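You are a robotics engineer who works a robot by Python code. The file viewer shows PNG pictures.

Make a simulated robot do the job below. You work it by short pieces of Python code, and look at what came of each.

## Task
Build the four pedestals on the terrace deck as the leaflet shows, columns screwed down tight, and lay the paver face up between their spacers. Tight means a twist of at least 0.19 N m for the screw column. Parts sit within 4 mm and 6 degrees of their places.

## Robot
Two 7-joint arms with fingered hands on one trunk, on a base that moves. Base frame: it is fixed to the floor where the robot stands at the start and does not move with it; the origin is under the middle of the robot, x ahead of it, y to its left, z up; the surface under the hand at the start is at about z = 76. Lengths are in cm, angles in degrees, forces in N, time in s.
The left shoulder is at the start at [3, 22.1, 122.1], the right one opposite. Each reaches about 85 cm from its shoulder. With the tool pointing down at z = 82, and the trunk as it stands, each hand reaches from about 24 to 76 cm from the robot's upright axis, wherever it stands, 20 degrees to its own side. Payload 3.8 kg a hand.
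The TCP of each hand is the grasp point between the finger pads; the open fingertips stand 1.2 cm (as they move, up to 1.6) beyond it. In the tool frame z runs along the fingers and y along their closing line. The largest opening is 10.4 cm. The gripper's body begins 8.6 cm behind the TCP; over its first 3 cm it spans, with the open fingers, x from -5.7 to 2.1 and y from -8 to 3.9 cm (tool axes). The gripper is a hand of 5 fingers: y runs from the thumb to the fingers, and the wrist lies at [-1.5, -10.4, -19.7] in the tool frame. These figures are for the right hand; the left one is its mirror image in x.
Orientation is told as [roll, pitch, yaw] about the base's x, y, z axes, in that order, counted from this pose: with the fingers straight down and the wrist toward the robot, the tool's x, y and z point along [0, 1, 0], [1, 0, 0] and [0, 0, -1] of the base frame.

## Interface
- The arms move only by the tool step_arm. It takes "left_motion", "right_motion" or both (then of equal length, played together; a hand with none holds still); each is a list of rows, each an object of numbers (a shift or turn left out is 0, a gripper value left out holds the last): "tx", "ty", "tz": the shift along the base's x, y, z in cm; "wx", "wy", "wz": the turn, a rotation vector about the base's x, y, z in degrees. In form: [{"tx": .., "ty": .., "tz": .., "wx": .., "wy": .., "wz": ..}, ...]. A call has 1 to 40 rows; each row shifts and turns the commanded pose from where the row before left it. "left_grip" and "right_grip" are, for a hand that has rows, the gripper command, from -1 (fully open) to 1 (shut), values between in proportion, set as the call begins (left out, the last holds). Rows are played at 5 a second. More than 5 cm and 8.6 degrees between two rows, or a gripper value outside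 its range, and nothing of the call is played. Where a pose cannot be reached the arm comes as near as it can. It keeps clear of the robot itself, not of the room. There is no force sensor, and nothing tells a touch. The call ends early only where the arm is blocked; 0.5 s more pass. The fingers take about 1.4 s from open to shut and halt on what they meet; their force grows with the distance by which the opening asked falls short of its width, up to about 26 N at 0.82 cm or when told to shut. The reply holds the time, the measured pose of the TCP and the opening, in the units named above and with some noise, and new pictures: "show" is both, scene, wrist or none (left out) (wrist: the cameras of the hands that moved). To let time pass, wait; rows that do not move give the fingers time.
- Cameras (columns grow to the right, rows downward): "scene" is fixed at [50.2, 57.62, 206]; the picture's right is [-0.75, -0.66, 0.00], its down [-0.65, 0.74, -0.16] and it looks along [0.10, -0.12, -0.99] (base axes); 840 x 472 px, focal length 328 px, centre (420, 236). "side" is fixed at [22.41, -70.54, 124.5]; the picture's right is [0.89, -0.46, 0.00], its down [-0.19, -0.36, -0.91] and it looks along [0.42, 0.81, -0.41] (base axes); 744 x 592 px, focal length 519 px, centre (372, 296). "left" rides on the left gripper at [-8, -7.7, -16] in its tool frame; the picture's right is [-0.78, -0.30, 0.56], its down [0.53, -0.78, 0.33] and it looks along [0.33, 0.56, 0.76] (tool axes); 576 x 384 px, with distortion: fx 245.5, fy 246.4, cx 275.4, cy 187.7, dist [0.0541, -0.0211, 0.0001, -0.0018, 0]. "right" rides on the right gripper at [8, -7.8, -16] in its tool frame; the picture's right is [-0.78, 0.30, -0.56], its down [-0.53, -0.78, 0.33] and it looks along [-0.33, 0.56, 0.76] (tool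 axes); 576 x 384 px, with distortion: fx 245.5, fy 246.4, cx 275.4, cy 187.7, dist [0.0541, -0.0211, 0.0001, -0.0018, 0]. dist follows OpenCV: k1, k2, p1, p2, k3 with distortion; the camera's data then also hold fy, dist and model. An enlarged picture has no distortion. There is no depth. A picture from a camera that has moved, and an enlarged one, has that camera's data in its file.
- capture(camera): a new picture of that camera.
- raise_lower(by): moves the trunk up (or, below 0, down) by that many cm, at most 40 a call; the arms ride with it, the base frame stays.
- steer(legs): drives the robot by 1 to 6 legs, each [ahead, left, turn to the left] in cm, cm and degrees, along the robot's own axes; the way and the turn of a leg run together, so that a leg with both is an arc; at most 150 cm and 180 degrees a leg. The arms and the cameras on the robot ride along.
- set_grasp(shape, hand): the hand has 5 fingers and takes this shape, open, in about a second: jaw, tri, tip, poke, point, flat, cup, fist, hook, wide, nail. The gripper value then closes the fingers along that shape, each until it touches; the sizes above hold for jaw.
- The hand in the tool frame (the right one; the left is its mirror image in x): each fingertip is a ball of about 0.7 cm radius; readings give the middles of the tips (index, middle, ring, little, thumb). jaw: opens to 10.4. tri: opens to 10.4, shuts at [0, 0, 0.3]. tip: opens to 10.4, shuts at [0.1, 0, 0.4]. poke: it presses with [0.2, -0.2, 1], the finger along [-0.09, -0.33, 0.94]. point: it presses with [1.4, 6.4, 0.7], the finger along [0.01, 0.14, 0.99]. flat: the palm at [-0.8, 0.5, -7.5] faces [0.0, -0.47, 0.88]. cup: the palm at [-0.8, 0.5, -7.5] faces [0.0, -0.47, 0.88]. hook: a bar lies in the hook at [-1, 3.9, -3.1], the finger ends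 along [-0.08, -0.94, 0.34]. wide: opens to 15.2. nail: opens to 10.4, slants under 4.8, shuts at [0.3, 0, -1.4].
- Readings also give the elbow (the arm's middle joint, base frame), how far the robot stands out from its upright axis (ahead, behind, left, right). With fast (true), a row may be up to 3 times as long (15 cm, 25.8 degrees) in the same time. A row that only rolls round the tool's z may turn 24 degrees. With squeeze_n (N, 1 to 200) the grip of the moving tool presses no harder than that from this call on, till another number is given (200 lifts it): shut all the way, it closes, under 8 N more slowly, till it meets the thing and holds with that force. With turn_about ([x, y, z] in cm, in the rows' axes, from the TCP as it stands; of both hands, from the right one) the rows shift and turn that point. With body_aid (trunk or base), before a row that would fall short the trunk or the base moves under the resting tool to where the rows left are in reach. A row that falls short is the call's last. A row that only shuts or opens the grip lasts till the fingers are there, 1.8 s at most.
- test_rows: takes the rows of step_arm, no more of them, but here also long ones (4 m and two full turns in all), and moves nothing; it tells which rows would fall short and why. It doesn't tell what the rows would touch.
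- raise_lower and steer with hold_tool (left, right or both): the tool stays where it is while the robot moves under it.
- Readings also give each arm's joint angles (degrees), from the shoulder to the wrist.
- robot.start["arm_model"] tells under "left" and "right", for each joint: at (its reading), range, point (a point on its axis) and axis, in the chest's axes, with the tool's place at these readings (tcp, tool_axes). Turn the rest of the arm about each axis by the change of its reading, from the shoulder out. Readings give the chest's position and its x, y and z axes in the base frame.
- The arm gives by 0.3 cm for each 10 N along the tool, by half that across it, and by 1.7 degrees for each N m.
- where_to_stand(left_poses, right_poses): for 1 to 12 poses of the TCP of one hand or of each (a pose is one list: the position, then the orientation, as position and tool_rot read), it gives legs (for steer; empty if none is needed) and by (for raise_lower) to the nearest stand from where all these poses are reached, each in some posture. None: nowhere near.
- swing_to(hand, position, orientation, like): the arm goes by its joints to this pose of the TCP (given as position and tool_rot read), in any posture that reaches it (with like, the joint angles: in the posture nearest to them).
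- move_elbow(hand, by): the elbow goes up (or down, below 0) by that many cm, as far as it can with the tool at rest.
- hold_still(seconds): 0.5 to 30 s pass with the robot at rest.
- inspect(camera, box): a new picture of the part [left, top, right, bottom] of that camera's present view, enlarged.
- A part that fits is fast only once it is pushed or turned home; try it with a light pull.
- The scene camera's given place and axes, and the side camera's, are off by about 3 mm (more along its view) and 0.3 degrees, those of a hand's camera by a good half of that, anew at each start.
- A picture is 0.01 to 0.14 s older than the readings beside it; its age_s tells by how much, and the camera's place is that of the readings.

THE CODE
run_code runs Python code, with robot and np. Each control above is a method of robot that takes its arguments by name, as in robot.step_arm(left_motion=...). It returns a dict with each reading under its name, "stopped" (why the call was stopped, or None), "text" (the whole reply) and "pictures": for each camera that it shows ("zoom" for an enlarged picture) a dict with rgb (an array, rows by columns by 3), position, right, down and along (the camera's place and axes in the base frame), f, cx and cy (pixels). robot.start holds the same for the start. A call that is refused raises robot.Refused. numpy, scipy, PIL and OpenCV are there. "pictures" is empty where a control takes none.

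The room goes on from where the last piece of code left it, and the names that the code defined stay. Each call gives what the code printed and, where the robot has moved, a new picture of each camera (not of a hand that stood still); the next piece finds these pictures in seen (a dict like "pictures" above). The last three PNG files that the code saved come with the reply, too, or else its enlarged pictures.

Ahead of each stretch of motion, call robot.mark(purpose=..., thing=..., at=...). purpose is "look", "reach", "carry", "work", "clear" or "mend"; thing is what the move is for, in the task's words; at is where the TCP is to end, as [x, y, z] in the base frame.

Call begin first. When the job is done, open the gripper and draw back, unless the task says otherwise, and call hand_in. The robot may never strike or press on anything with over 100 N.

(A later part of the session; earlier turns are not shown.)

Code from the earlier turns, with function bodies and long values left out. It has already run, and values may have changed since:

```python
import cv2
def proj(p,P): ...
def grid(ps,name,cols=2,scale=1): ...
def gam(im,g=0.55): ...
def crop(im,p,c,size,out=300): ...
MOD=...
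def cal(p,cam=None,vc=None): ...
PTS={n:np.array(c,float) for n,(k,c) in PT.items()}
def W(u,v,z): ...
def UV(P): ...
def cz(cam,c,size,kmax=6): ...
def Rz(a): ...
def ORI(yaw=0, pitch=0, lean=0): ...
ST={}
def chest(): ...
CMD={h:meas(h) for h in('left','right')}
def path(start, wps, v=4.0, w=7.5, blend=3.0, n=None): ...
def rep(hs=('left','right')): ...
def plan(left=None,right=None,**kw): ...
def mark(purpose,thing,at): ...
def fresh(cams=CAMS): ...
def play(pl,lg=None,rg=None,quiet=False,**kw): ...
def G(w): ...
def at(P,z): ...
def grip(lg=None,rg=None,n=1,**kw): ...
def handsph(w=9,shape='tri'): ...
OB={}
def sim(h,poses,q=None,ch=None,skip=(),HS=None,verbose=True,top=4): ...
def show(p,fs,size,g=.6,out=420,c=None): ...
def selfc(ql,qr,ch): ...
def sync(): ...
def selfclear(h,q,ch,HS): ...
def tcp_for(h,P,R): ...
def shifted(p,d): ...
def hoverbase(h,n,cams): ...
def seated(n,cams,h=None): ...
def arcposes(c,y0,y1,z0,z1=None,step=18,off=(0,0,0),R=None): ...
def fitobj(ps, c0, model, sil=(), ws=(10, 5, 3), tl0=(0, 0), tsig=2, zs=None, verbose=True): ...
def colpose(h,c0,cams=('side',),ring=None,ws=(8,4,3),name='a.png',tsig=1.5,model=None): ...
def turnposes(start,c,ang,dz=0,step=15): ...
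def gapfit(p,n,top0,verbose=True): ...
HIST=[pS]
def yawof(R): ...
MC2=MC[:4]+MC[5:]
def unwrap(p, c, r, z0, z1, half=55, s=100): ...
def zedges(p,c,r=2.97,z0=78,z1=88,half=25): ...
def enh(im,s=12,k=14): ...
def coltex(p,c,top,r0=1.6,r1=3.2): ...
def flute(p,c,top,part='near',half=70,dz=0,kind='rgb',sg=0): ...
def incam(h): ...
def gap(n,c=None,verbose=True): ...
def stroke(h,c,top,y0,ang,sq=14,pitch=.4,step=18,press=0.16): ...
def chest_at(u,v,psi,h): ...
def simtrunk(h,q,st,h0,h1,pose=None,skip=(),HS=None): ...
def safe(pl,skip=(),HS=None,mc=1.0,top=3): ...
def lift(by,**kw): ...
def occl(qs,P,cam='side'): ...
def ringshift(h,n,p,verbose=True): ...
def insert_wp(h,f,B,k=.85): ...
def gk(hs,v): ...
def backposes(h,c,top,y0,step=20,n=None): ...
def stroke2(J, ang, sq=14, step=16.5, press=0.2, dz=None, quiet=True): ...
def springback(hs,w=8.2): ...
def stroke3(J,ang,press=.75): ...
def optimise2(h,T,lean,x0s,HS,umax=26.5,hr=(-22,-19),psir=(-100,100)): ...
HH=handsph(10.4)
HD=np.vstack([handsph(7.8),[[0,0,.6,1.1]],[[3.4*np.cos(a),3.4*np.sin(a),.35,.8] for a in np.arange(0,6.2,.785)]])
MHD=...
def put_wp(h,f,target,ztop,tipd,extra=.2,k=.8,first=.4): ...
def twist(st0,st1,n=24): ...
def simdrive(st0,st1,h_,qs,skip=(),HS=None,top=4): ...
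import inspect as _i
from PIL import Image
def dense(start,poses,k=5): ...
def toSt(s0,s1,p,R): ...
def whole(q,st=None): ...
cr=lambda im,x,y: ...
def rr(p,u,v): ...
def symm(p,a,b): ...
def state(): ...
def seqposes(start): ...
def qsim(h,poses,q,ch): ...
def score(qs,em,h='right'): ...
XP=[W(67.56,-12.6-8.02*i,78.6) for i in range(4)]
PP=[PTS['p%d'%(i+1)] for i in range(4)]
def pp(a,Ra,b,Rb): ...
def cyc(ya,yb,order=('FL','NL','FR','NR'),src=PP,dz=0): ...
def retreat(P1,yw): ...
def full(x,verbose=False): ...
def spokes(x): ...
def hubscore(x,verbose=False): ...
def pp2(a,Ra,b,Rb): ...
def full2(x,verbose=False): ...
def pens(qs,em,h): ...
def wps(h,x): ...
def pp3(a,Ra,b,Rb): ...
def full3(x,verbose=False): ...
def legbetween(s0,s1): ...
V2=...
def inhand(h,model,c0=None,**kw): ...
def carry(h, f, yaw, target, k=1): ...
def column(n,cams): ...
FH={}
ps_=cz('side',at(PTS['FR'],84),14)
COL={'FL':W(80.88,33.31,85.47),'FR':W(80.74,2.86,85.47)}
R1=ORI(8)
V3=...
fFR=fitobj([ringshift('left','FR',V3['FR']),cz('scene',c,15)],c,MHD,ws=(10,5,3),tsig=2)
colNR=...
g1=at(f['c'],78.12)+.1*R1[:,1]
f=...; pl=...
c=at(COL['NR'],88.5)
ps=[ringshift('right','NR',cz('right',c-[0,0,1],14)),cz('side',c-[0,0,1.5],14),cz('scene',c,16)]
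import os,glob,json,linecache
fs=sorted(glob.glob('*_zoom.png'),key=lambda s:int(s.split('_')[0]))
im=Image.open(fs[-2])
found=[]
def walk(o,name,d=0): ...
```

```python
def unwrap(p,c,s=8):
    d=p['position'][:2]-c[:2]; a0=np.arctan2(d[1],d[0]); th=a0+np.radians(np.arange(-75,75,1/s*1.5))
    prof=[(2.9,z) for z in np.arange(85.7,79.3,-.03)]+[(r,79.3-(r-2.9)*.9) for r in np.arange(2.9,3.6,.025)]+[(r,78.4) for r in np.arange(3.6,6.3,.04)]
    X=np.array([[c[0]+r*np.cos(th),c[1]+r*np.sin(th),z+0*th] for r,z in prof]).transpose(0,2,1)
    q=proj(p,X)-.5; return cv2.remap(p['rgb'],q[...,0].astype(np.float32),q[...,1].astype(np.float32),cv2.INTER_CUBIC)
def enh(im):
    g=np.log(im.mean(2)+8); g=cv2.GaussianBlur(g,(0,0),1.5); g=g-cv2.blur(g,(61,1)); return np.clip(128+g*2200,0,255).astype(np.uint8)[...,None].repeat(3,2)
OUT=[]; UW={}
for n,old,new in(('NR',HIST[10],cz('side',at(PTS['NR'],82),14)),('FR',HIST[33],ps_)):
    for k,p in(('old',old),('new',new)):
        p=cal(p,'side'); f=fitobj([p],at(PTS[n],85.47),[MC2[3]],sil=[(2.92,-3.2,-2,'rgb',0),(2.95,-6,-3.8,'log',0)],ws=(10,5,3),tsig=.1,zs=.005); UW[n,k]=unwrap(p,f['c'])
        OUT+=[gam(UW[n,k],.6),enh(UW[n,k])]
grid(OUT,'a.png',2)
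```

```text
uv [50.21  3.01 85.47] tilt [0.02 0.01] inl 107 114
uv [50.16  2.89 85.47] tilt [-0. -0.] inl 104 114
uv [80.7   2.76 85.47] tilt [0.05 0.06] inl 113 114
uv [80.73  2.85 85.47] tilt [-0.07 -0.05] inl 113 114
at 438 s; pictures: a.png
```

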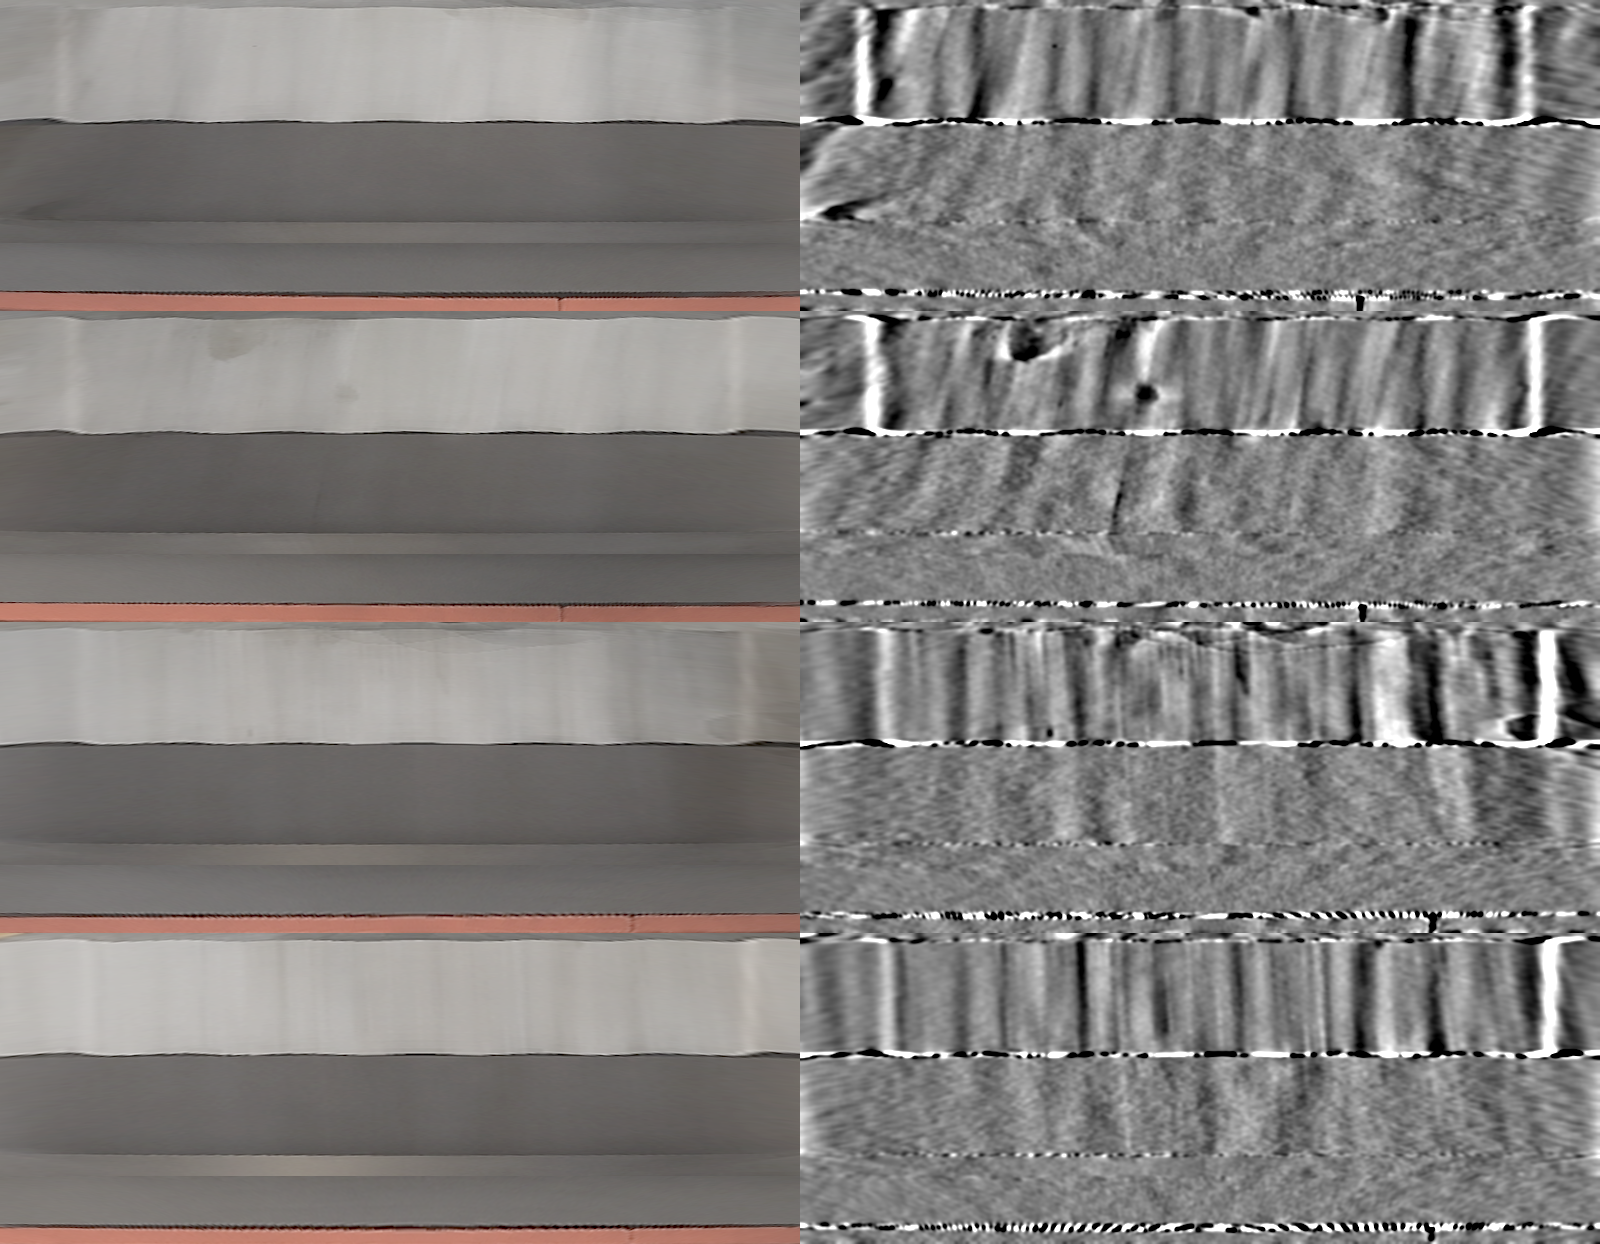

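```python
def seam(im):
    g=cv2.GaussianBlur(im.mean(2).astype(np.float32),(0,0),1.0)[105:140]; hi=g[:5].mean(0); lo=g[-5:].mean(0)
    return (np.clip((g-lo)/(hi-lo),0,1)).sum(0)
def phase(im,N=None):
    y=seam(im)[60:-60]; t=np.radians(np.arange(-75,75,1.5/8))[60:-60]; out=[]
    for n in ([N] if N else range(10,25)):
        A=np.c_[np.cos(n*t),np.sin(n*t),np.ones_like(t),np.cos(t),np.sin(t),t*t]; c_=np.linalg.lstsq(A,y,rcond=None)[0]; out.append((round(float(np.hypot(*c_[:2])),2),n,round(float(np.degrees(np.arctan2(c_[1],c_[0]))/n),2)))
    return max(out)
for k in UW: print(k,phase(UW[k]),phase(UW[k],16))
for i in (7,8,9,10):
    p=cal(HIST[i],'side'); f=fitobj([p],at(PTS['NR'],85.47),[MC2[3]],sil=[(2.92,-3.2,-2,'rgb',0),(2.95,-6,-3.8,'log',0)],ws=(10,5,3),tsig=.1,zs=.005,verbose=False); print(i,phase(unwrap(p,f['c']),16))
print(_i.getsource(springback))
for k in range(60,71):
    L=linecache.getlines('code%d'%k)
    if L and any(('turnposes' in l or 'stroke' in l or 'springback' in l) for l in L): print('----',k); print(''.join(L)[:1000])
```

```text
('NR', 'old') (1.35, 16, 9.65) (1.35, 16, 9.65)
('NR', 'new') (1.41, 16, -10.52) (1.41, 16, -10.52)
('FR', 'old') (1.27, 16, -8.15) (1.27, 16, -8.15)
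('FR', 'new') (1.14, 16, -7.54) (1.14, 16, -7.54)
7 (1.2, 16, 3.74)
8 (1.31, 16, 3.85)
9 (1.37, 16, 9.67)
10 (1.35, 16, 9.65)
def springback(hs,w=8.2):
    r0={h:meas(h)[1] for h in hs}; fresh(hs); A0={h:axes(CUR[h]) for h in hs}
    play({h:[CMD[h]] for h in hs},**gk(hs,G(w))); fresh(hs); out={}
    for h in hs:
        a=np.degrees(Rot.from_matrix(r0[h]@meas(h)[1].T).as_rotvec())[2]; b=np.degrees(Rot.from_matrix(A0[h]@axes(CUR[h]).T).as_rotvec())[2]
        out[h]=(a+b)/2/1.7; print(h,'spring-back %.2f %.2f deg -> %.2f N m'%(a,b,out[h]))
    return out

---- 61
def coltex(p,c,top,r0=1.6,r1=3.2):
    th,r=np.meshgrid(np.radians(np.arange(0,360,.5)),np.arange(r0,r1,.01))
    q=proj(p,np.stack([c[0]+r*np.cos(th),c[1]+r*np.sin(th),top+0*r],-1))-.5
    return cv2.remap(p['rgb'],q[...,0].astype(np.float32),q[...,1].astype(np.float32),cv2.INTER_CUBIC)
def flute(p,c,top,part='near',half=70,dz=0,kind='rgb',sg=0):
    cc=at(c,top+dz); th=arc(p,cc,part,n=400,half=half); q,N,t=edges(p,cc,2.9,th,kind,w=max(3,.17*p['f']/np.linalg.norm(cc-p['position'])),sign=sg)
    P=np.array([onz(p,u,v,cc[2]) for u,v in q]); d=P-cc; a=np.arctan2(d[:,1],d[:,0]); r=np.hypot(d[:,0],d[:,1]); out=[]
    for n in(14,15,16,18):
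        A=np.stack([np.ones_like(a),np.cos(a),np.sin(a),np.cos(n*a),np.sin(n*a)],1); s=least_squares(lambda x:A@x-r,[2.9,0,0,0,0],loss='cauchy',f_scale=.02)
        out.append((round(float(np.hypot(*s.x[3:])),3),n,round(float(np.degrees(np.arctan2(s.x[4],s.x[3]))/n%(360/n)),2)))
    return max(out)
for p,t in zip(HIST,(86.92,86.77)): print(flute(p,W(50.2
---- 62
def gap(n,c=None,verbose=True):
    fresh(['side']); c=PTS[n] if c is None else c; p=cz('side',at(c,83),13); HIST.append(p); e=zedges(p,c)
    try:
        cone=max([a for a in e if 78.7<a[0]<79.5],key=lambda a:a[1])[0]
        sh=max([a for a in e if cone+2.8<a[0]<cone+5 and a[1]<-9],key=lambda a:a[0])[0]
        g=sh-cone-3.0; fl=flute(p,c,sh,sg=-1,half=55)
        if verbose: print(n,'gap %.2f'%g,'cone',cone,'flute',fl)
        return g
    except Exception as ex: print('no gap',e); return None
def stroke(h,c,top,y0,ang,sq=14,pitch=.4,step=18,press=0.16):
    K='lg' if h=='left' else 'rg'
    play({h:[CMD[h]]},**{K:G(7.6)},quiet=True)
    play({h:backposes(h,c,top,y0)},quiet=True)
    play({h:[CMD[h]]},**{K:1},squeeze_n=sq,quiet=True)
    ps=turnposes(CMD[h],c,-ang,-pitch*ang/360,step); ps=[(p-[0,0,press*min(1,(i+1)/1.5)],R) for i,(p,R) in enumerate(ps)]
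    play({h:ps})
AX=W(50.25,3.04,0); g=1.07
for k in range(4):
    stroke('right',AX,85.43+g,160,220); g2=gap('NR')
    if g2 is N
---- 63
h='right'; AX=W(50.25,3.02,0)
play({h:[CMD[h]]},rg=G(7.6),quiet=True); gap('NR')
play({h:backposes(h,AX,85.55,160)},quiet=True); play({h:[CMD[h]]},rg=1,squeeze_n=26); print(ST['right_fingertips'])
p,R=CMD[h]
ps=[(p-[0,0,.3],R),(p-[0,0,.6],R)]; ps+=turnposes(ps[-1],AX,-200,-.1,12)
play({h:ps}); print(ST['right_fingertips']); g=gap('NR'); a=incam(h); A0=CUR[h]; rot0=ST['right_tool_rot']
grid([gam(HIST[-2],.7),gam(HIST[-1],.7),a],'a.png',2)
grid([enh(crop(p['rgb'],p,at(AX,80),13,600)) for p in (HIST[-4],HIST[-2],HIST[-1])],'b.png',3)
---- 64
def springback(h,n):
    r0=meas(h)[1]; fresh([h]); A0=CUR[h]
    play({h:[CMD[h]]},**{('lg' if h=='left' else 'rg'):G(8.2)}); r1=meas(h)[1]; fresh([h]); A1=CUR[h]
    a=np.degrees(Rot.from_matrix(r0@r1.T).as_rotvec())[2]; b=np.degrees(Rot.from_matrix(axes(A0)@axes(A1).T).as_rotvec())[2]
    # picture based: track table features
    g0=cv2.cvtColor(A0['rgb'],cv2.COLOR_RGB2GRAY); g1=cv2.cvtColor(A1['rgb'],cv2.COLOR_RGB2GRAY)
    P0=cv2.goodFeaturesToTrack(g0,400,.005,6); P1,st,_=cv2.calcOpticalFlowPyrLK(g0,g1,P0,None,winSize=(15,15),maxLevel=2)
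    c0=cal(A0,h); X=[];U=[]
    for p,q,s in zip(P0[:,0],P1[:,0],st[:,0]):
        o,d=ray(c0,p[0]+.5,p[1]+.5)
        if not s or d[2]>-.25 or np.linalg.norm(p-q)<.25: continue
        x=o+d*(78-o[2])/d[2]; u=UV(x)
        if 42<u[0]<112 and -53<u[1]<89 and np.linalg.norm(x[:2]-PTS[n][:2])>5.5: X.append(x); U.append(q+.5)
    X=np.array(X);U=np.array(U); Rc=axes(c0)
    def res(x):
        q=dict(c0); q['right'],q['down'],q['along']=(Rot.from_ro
at 438 s; pictures: none, as the robot has not moved
```

```python
sync(); HOV=CMD['right']; cN=at(COL['NR'],85.47); RL=ORI(-28); gN=at(cN,84.65)+.2*RL[:,1]
pl=plan(right=[(HOV[0]+W(1,-4,2.5),None),(W(54,-19,92),Rz(-10)@HOV[1]),(W(54,-19.01,92),None)],left=[(W(56,10,92),RL),(at(gN,88.5),RL),(gN,RL)],v=[3.5,3,1.6])
ok=safe(pl,HS={'left':handsph(8.2),'right':HD},skip=('NR',),top=3)
QS={h:(sim(h,pl[h],verbose=False),sim.last['qs'])[1] for h in pl}; cc=[selfc(a_,b_,chest()) for a_,b_ in zip(QS['left'],QS['right'])]; print(np.round(cc,1))
sim('left',turnposes((gN,RL),cN,-50,-.02,10),q=QS['left'][-1],skip=('NR',)); print(min(selfc(a_,QS['right'][-1],chest()) for a_ in sim.last['qs']), selfclear('left',sim.last['qs'][-1],chest(),handsph(6)))
```

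```text
left err 0.0 q [ 52.  55. -83. 137.  21. -68.  61.] margin 3 j4 el [ 35.  41. 107.] [('FR', (5.5, 37, 0)), ('p1', (6.1, 37, 12)), ('p2', (8.7, 33, 12))]
right err 0.0 q [ 62.  77. -72. 135.  65. -49.  16.] margin 8 j4 el [ 27. -53. 115.] [('p1', (10.7, 50, 0)), ('p2', (12.8, 51, 0)), ('p3', (13.4, 50, 10))]
[15.6 13.8 12.6 12.2 10.9  9.3  8.   7.1  6.7  7.3  9.1 11.4 12.6]
left err 0.0 q [ 69.  60. -91. 126.  71. -42. -11.] margin 7 j4 el [ 36.  42. 112.] [('p1', (6.1, 37, 1)), ('p2', (8.4, 37, 2)), ('deck', (10.5, 27, 5)), ('x1', (11.4, 37, 0))]
11.457671058538711 (np.float64(5.317486122532133), np.float64(9.410974272944745))
at 438 s; pictures: none, as the robot has not moved
```

```python
RL=ORI(-65); gN=at(cN,84.65)+.2*RL[:,1]
pl=plan(right=[(HOV[0]+W(1.5,-5,2),None),(W(56,-20,91),Rz(-10)@HOV[1]),(W(56,-20.01,91),None)],left=[(W(57,11,91),ORI(-58)),(at(gN,88),RL),(gN,RL)],v=[3.5,3,1.6])
ok=safe(pl,HS={'left':handsph(8.2),'right':HD},skip=('NR',),top=3)
QS={h:(sim(h,pl[h],verbose=False),sim.last['qs'])[1] for h in pl}; cc=[selfc(a_,b_,chest()) for a_,b_ in zip(QS['left'],QS['right'])]; print(np.round(cc,1),QS['left'][:,3].max())
sim('left',turnposes((gN,RL),cN,-40,-.02,10),q=QS['left'][-1],skip=('NR',))
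if ok and min(cc)>4 and QS['left'][:,3].max()<139:
    mark('mend','screw column',gN); play(pl,lg=G(8.2)); sync()
    tips=np.array(ST['left_fingertips'])@CMD['left'][1].T+CMD['left'][0]; print([UV(tips[i]-cN).round(2) for i in(0,1,4)])
    grid([gam(cz('side',at(cN,85),16),.7),gam(cz('left',at(cN,84),14),.7)],'a.png',2)
```

```text
left err 0.0 q [ 56.  60. -80. 130.  55. -47.   8.] margin 11 j4 el [ 34.  43. 109.] [('FR', (5.4, 37, 0)), ('p1', (6.4, 37, 11)), ('p2', (8.7, 37, 11))]
right err 0.0 q [ 62.  75. -73. 131.  67. -48.  12.] margin 11 j4 el [ 28. -53. 115.] [('p1', (10.5, 50, 0)), ('p2', (12.1, 46, 5)), ('p3', (12.2, 46, 10))]
[16.  15.2 13.8 10.9  8.3  6.5  6.   6.5  7.6  9.4 11.7 12.9] 132.60694815363158
left err 0.0 q [ 64.  53. -83. 116.  94. -56. -51.] margin 15 j4 el [ 38.  40. 110.] [('p1', (6.6, 37, 0)), ('p2', (8.6, 37, 0)), ('deck', (10.5, 27, 4)), ('table', (12.7, 27, 4))]
left uv [50.19  2.72 84.66] err [-0.08 -0.06  0.01] rot [0.01 0.22 0.19] open 8.14 elb [ 34.29  42.49 108.92] q [55.6, 60.1, -79.5, 130.5, 55.0, -47.6, 8.1]
right uv [ 55.99 -20.16  91.02] err [-0.01 -0.15  0.02] rot [ 0.19 -0.11  0.08] open 7.61 elb [ 28.16 -52.98 114.62] q [59.6, 75.6, -69.9, 130.6, 67.4, -48.0, 10.9]
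[array([ 1.27, -4.87, -1.26]), array([ 2.79, -4.25, -1.23]), array([-2.13,  4.24, -1.14])]
at 441 s; pictures: scene, right, left, side, a.png
```

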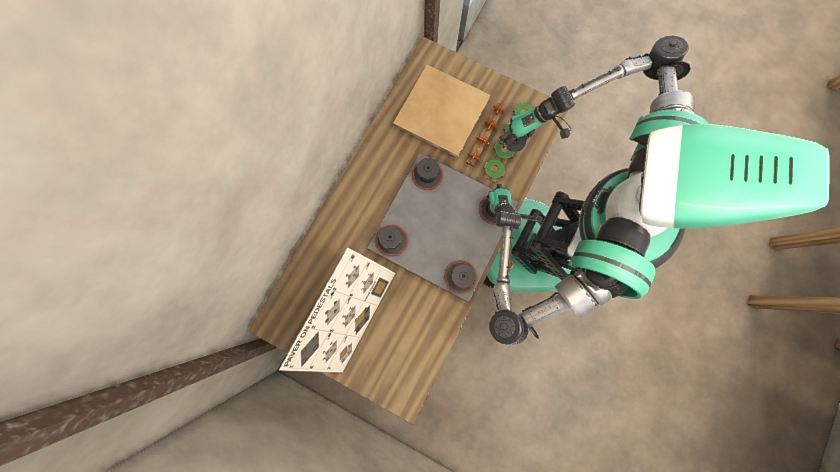

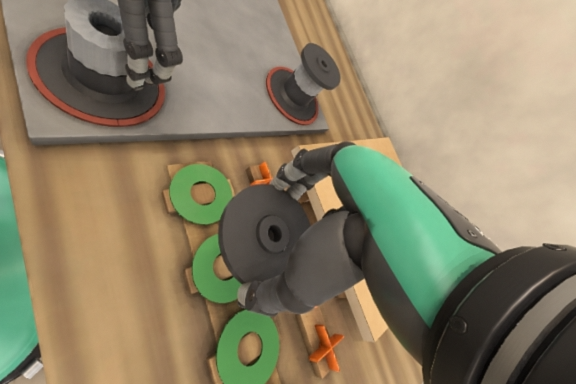

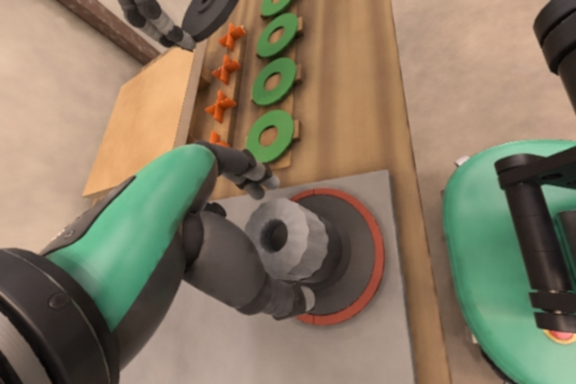

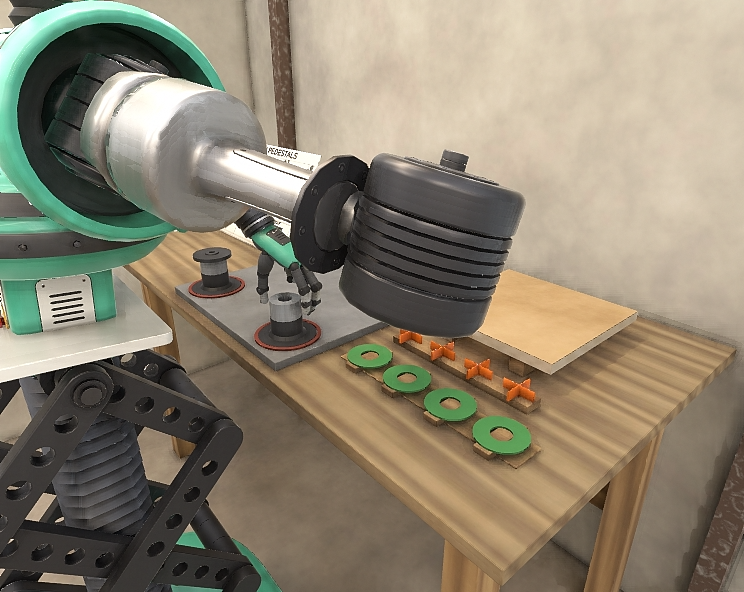

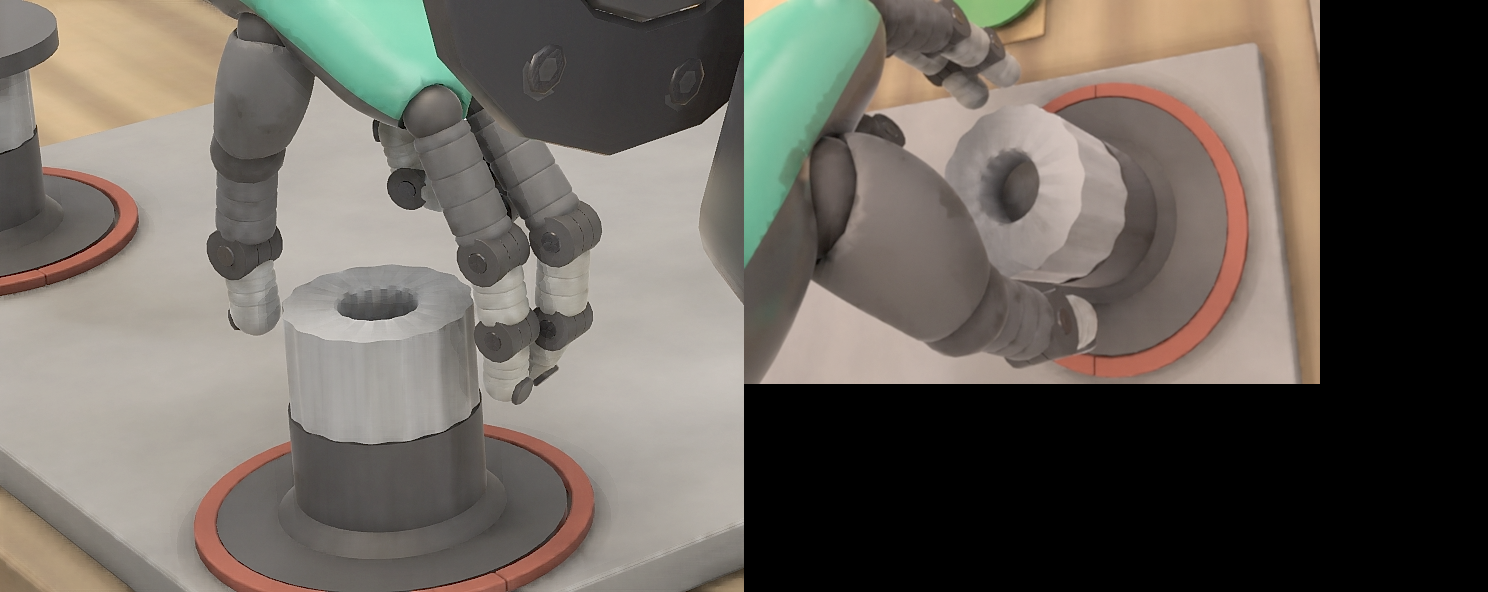

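```python
mark('work','screw column',gN-[0,0,1])
grip(lg=1,squeeze_n=26)
p,R=CMD['left']; pre=[(p-[0,0,1.05*a_],R) for a_ in(.4,.75,1)]
play({'left':pre+turnposes(pre[-1],cN,-45,-.02,10)}); print(ST['left_fingertips'])
TQ=springback(('left',),8.2); sync(); rep()
pn=cz('side',at(cN,83),14); f=fitobj([pn],cN,[MC2[3]],sil=[(2.92,-3.2,-2,'rgb',0),(2.95,-6,-3.8,'log',0)],ws=(10,5,3),tsig=.1,zs=.005); print(phase(unwrap(pn,f['c']),16))
grid([gam(pn,.7),gam(cz('right',at(cN,82),16),.7)],'a.png',2)
```

```text
left uv [50.22  2.73 84.69] err [ 0.04 -0.02  0.05] rot [-0.04 -0.21  0.03] open 5.29 elb [ 34.29  42.49 108.92] q [55.6, 60.2, -79.5, 130.5, 55.0, -47.6, 8.2]
left tips [[-0.8, 3.07, 0.39], [0.92, 3.09, 0.41], [2.41, -0.7, -5.6], [3.64, -0.82, -6.11], [0.04, -3.96, 0.34]]
left uv [50.41  2.47 84.35] err [ 0.38 -0.35  0.78] rot [-0.4  -0.15  0.93] open 4.39 elb [ 38.59  39.71 109.05] q [64.0, 51.6, -81.8, 114.1, 96.0, -58.7, -55.8]
[[-0.87, 2.92, 0.36], [1.02, 2.54, 0.32], [2.48, -0.56, -6.52], [3.7, -0.5, -7.12], [-1.04, -3.67, 0.34]]
left uv [50.13  2.76 83.46] err [ 0.1  -0.05 -0.11] rot [-0.13  0.29  0.03] open 8.09 elb [ 38.48  40.01 109.21] q [63.4, 51.4, -82.3, 113.5, 95.9, -58.8, -57.1]
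left spring-back 0.90 0.89 deg -> 0.53 N m
left uv [50.13  2.76 83.46] err [-0.13 -0.11 -0.01] rot [-0.03  0.04  0.03] open 8.09 elb [ 38.48  40.01 109.21] q [63.4, 51.4, -82.3, 113.5, 95.9, -58.8, -57.1]
right uv [ 55.99 -20.12  91.01] err [-0.03 -0.04  0.03] rot [-0.01 -0.03  0.01] open 7.72 elb [ 27.98 -52.99 114.7 ] q [59.8, 75.6, -69.8, 130.7, 67.4, -48.2, 11.0]
uv [50.18  2.91 85.47] tilt [-0.03 -0.01] inl 68 99
(1.79, 16, -10.19)
at 447 s; pictures: scene, left, side, a.png
```

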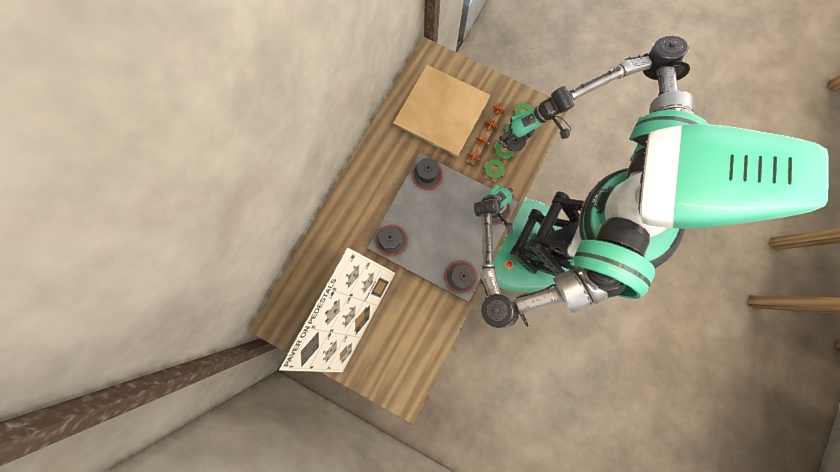

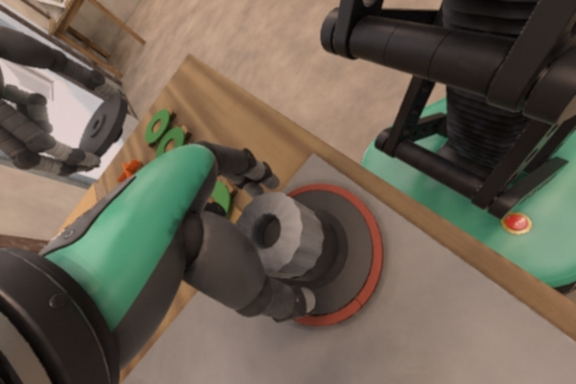

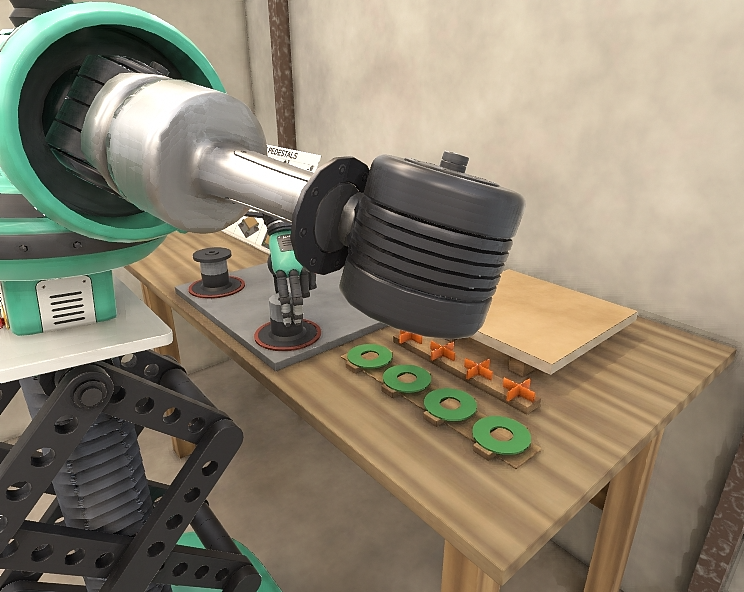

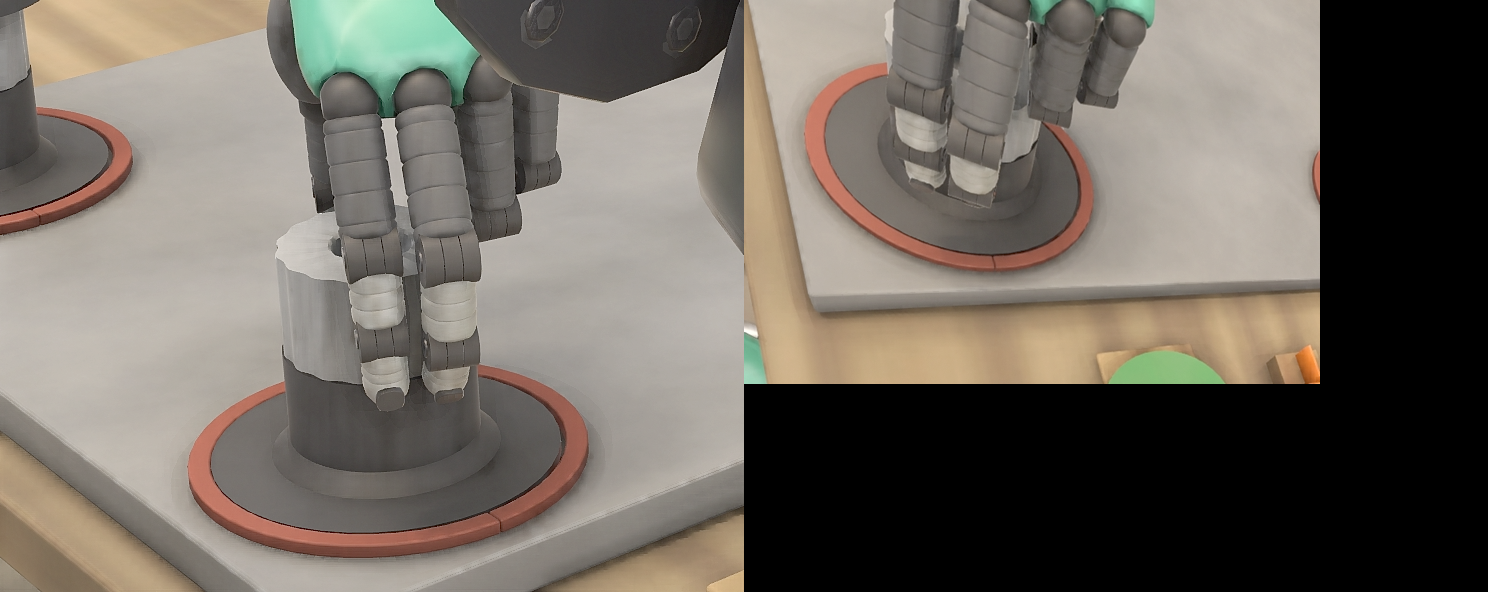

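```python
pL=CMD['left'][0]; pR=CMD['right'][0]
plL=path(CMD['left'],[(pL+[0,0,5],None),(W(56,14,91.5),ORI(-70)),(W(64,22,92),ORI(-45))],v=[2.6,4,4],w=8)
n=len(plL); plR=path(CMD['right'],[(HOV[0]+W(1,-4,1.5),HOV[1]),HOV],v=[4,2.2]); k=4
pl={'left':plL+[plL[-1]]*max(0,k+len(plR)-n),'right':[CMD['right']]*k+plR+[plR[-1]]*max(0,n-k-len(plR))}
ok=safe(pl,HS={'left':handsph(8.2),'right':HD},skip=('NR',),top=3)
QS={h:(sim(h,pl[h],verbose=False),sim.last['qs'])[1] for h in pl}; cc=[selfc(a_,b_,chest()) for a_,b_ in zip(QS['left'],QS['right'])]; print(np.round(cc,1),QS['left'][:,3].max(),QS['right'][:,3].max())
if ok and min(cc)>4:
    mark('carry','head',HOV[0]); play(pl); sync()
    c=at(COL['NR'],88.5); ps=[ringshift('right','NR',cz('right',c-[0,0,1],14)),cz('side',c-[0,0,1.5],14)]
    FH['right']=fitobj(ps,c,MHD,ws=(14,7,3),tsig=2); cc_=fitobj(ps,COL['NR'],[MC2[3],MC2[4]+(('side',),)],sil=[(2.92,-3.2,-2,'rgb',0)],ws=(10,5,3),tsig=.1,zs=.02)
    grid([show(p,[FH['right'],cc_],14,out=460,c=c-[0,0,1.5]) for p in ps],'a.png',2)
```

```text
left err 0.0 q [ 69.  77. -74. 112.  89. -47. -14.] margin 21 j4 el [ 29.  47. 116.] [('FR', (7.1, 37, 11)), ('p1', (8.0, 29, 0)), ('NL', (9.4, 29, 10))]
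right err 0.0 q [ 60.  32. -80. 126.  40. -68.  34.] margin 11 j4 el [ 41. -39. 105.] [('p1', (10.2, 50, 11)), ('p2', (11.8, 50, 7)), ('p3', (12.2, 46, 4))]
[13.  13.1 13.9 15.1 14.1 11.5  9.2  7.6  8.  10.1 13.1 14.7] 122.52967017584179 132.9642801089115
left uv [63.88 21.97 91.99] err [-0.12 -0.03 -0.01] rot [ 0.07 -0.07  0.19] open 8.09 elb [ 29.13  46.63 116.16] q [65.8, 77.5, -70.9, 112.1, 88.5, -47.0, -13.4]
right uv [50.05  2.97 88.71] err [-0.08 -0.07  0.  ] rot [-0.07  0.24  0.08] open 7.65 elb [ 41.55 -38.73 105.42] q [61.3, 32.6, -81.0, 125.5, 40.3, -67.2, 35.3]
right ring shift [ 0.07 -0.03 -0.  ] 54 75
uv [50.34  2.96 88.58] tilt [0.19 1.09] inl 419 476
uv [50.19  2.96 85.44] tilt [-0.    0.04] inl 183 212
at 450 s; pictures: scene, right, left, side, a.png
```

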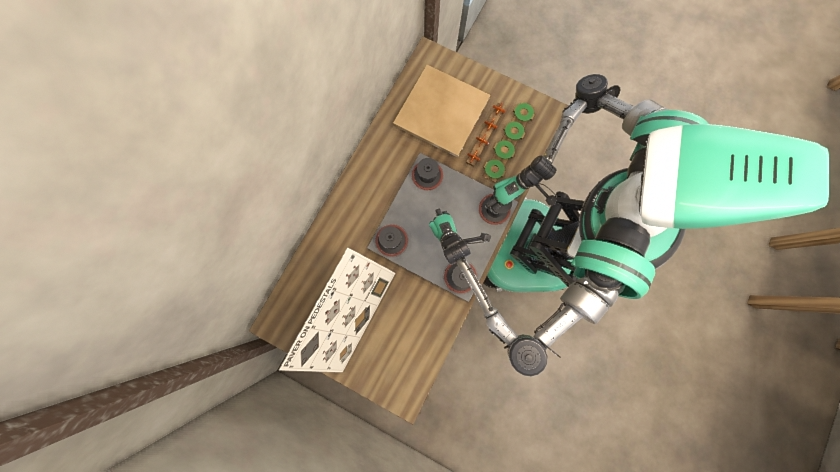

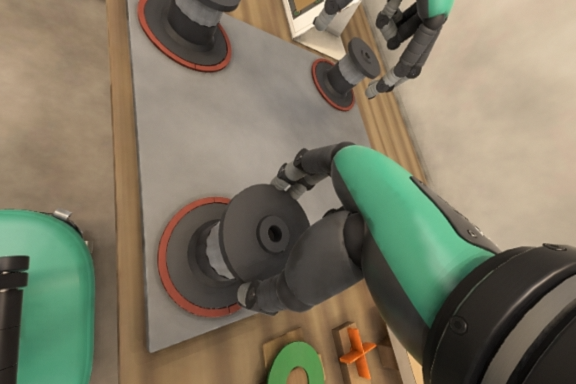

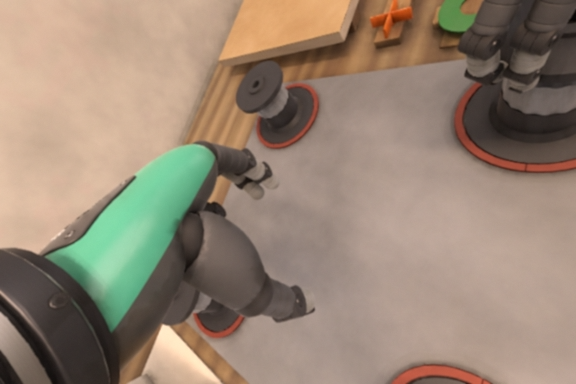

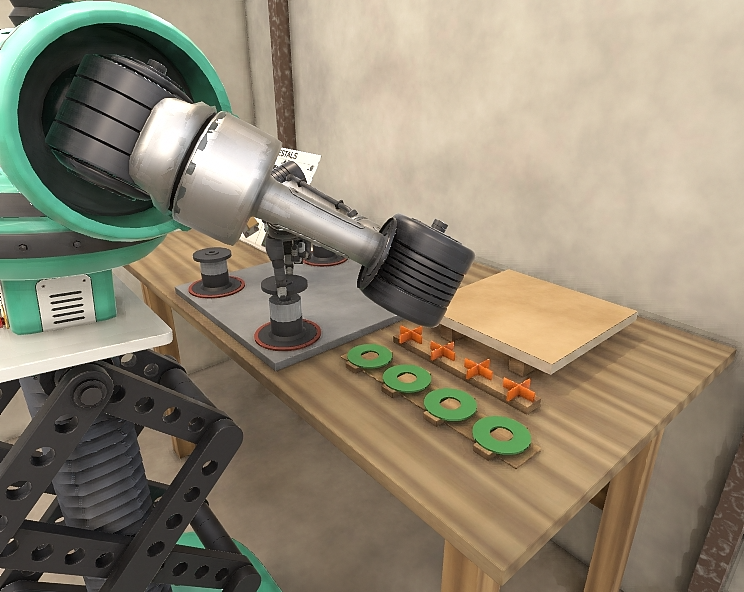

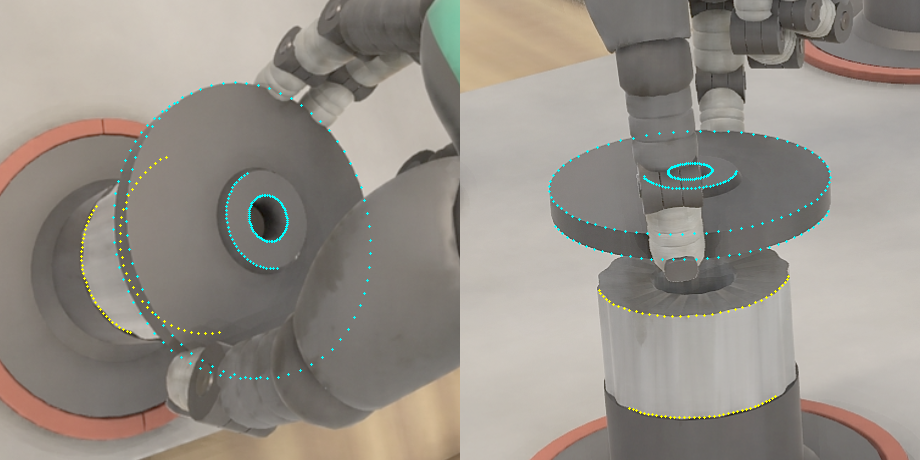

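```python
COL['NR']=cc_['c']
play(plan(right=put_wp('right',FH['right'],COL['NR'],86.25,2.0,k=.5),v=.55,blend=0)); fresh(('right',))
c=at(COL['NR'],86.25); ps=[ringshift('right','NR',cz('right',c-[0,0,1],14)),cz('side',c-[0,0,1.5],14)]
f=fitobj(ps,c,MHD,ws=(14,7,3),tsig=2)
print(MOD['pad'])
grid([show(p,[f],14,out=460,c=c-[0,0,1.5]) for p in ps]+[gam(crop(V2['p1']['rgb'],V2['p1'],PP[0],13,460),.8),gam(crop(V3['p4']['rgb'],V3['p4'],PP[3],14,460),.8)]+[gam(crop(p['rgb'],p,PP[i],13,460),.8) for i in (0,2) for p in (cz('side',PP[i],13),cz('scene',PP[i],13))],'a.png',4)
```

```text
right uv [49.92  3.24 86.21] err [-0.06  0.23  0.07] rot [ 0.4  -0.07  0.02] open 7.87 elb [ 40.61 -38.75 104.45] q [58.7, 32.7, -82.8, 123.9, 36.3, -64.4, 35.2]
right ring shift [ 0.02 -0.13 -0.  ] 49 71
uv [50.19  3.01 86.24] tilt [-0.1   0.17] inl 401 462
[(0, 4.0, 'far', 'green', -1, 95), (0, 1.63, 'near', 'green', 1, 95)]
at 452 s; pictures: scene, right, side, a.png
```

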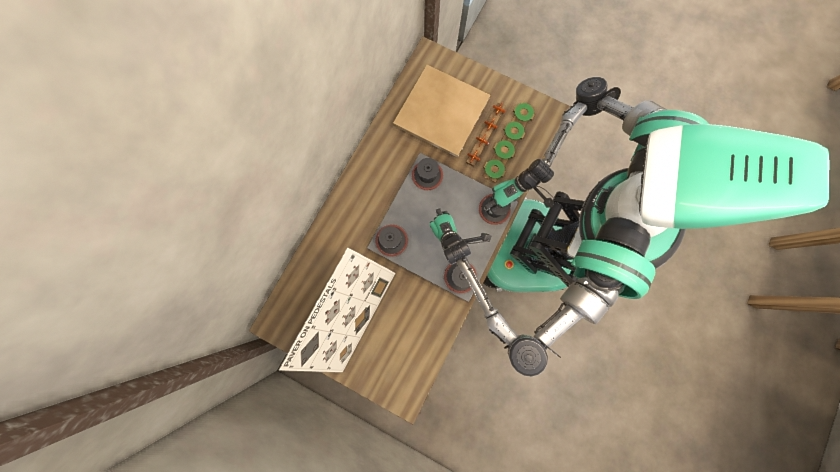

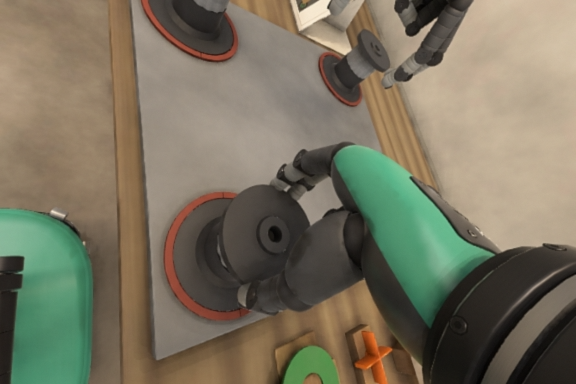

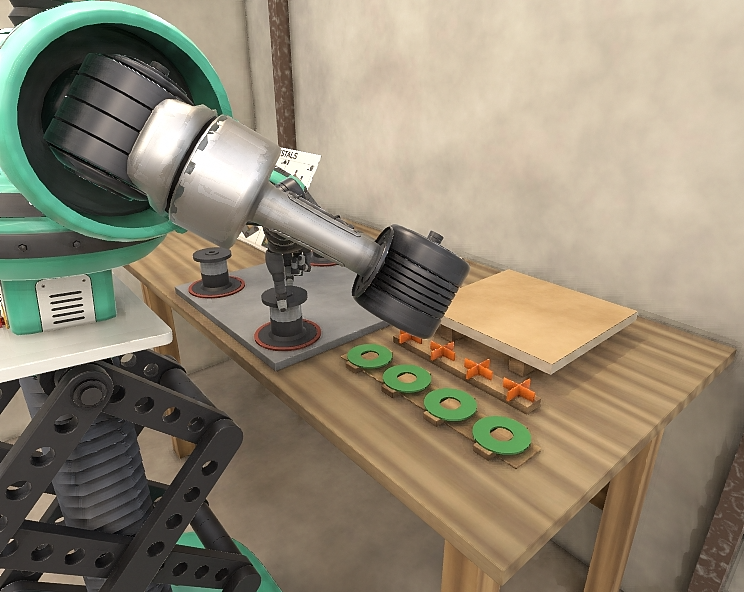

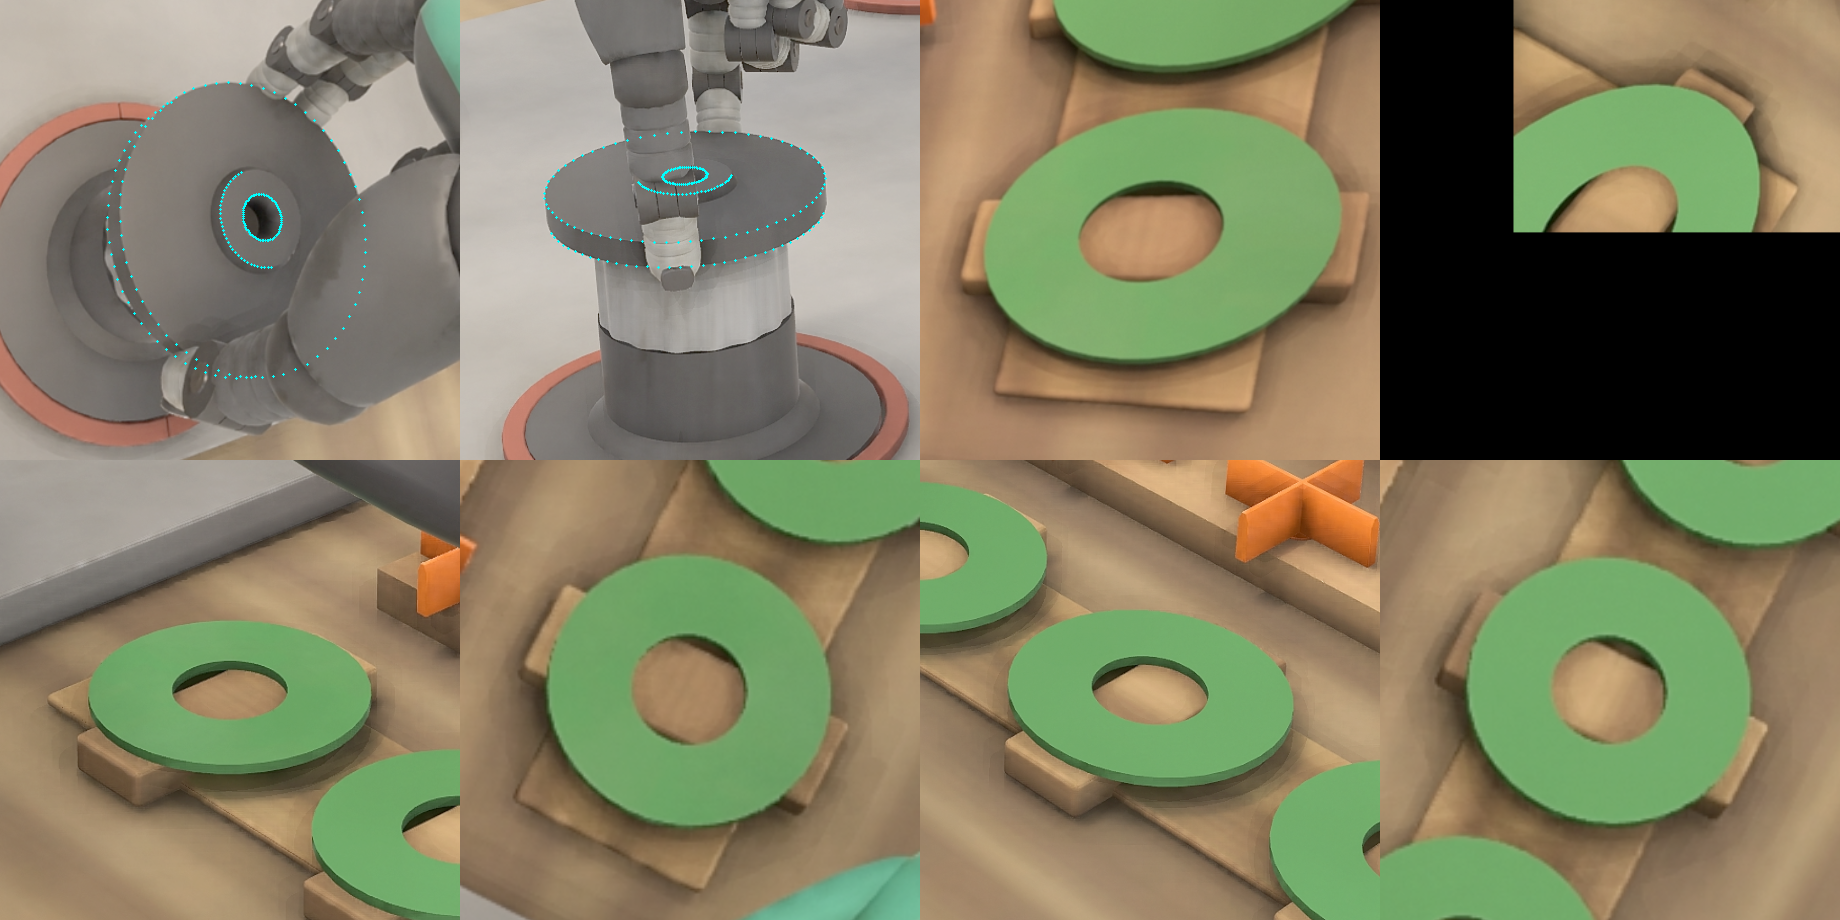

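```python
HC={'NR':f['c'].copy()}; OB['NR']=(PTS['NR'],4.2,77,86.6)
def merge(plL,plR,dL=0,dR=0):
    a_=[CMD['left']]*dL+plL; b_=[CMD['right']]*dR+plR; n=max(len(a_),len(b_)); return {'left':a_+[a_[-1]]*(n-len(a_)),'right':b_+[b_[-1]]*(n-len(b_))}
def check(pl,HS,skip=(),mc=.8,top=3,ms=3.5):
    ok=True; QS={}
    for h in pl:
        sim(h,dense(CMD[h],pl[h],2),HS=HS[h] if isinstance(HS,dict) else HS,skip=skip,top=top); QS[h]=sim.last['qs']; ok&=min(v[0] for v in sim.last['worst'].values())>mc and sim.last['err']<.15 and sim.last['mg'].min()>5
    for h in('left','right'):
        if h not in QS: QS[h]=[np.array(ST[h+'_joint angles'])]*len(next(iter(QS.values())))
    cc=min(selfc(a_,b_,chest()) for a_,b_ in zip(QS['left'],QS['right'])); print('rows',len(next(iter(pl.values()))),'arms apart %.1f'%cc,'j6max',[round(max(q[5] for q in QS[h])) for h in QS]); check.QS=QS
    return bool(ok and cc>ms)
sync(); pR=CMD['right'][0]; mark('clear','head',pR+[0,0,4]); grip(rg=-1)
RP={'left':ORI(-50),'right':ORI(50)}; PAD={'left':0,'right':2}
gp={h:at(PP[PAD[h]],77.83)+.1*RP[h][:,1] for h in CMD}
plR=path(CMD['right'],[(pR+[0,0,3.6],None),(W(55,-14,90),RP['right']),(at(gp['right'],86)+W(0,2,0),None),(at(gp['right'],81.5),None)],v=[2.6,4,4,2.5])
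plL=path(CMD['left'],[(W(63,2,91),RP['left']),(at(gp['left'],86.5)+W(1,1,0),None),(at(gp['left'],81.5),None)],v=[4,4,2.5])
pl=merge(plL,plR,dL=len(plR)-len(plL)+1)
mark('reach','pad',gp['right'])
if check(pl,HH,skip=()) or True:
    pass
print({k:v for k,v in sim.last['worst'].items() if v[0]<3})
```

```text
right uv [50.12  3.28 86.01] err [ 0.12  0.03 -0.24] rot [ 0.06  0.09 -0.01] open 9.98 elb [ 40.61 -38.75 104.45] q [58.6, 32.7, -82.9, 123.8, 36.2, -64.3, 35.2]
right tips [[0.89, 5.84, 0.34], [-0.9, 5.93, 0.35], [-2.48, -0.8, -5.72], [-3.7, -0.83, -6.19], [-0.03, -6.02, 0.21]]
left err 0.0 q [ 61.  25. -85. 104.  37. -56.  36.] margin 28 j4 el [ 44.  28. 104.] [('p3', (2.9, 33, 27)), ('p2', (4.2, 29, 27)), ('p4', (6.4, 33, 27))]
right err 0.0 q [ 54.  81. -77. 111.  94. -33. -32.] margin 12 j4 el [ 25. -54. 115.] [('NR', (2.5, 33, 0)), ('p4', (2.9, 37, 25)), ('p3', (5.8, 33, 27))]
rows 14 arms apart 6.6 j6max [-47, -33]
{'NR': (2.5, 33, 0), 'p4': (2.9, 37, 25)}
at 453 s; pictures: scene, right, side
```

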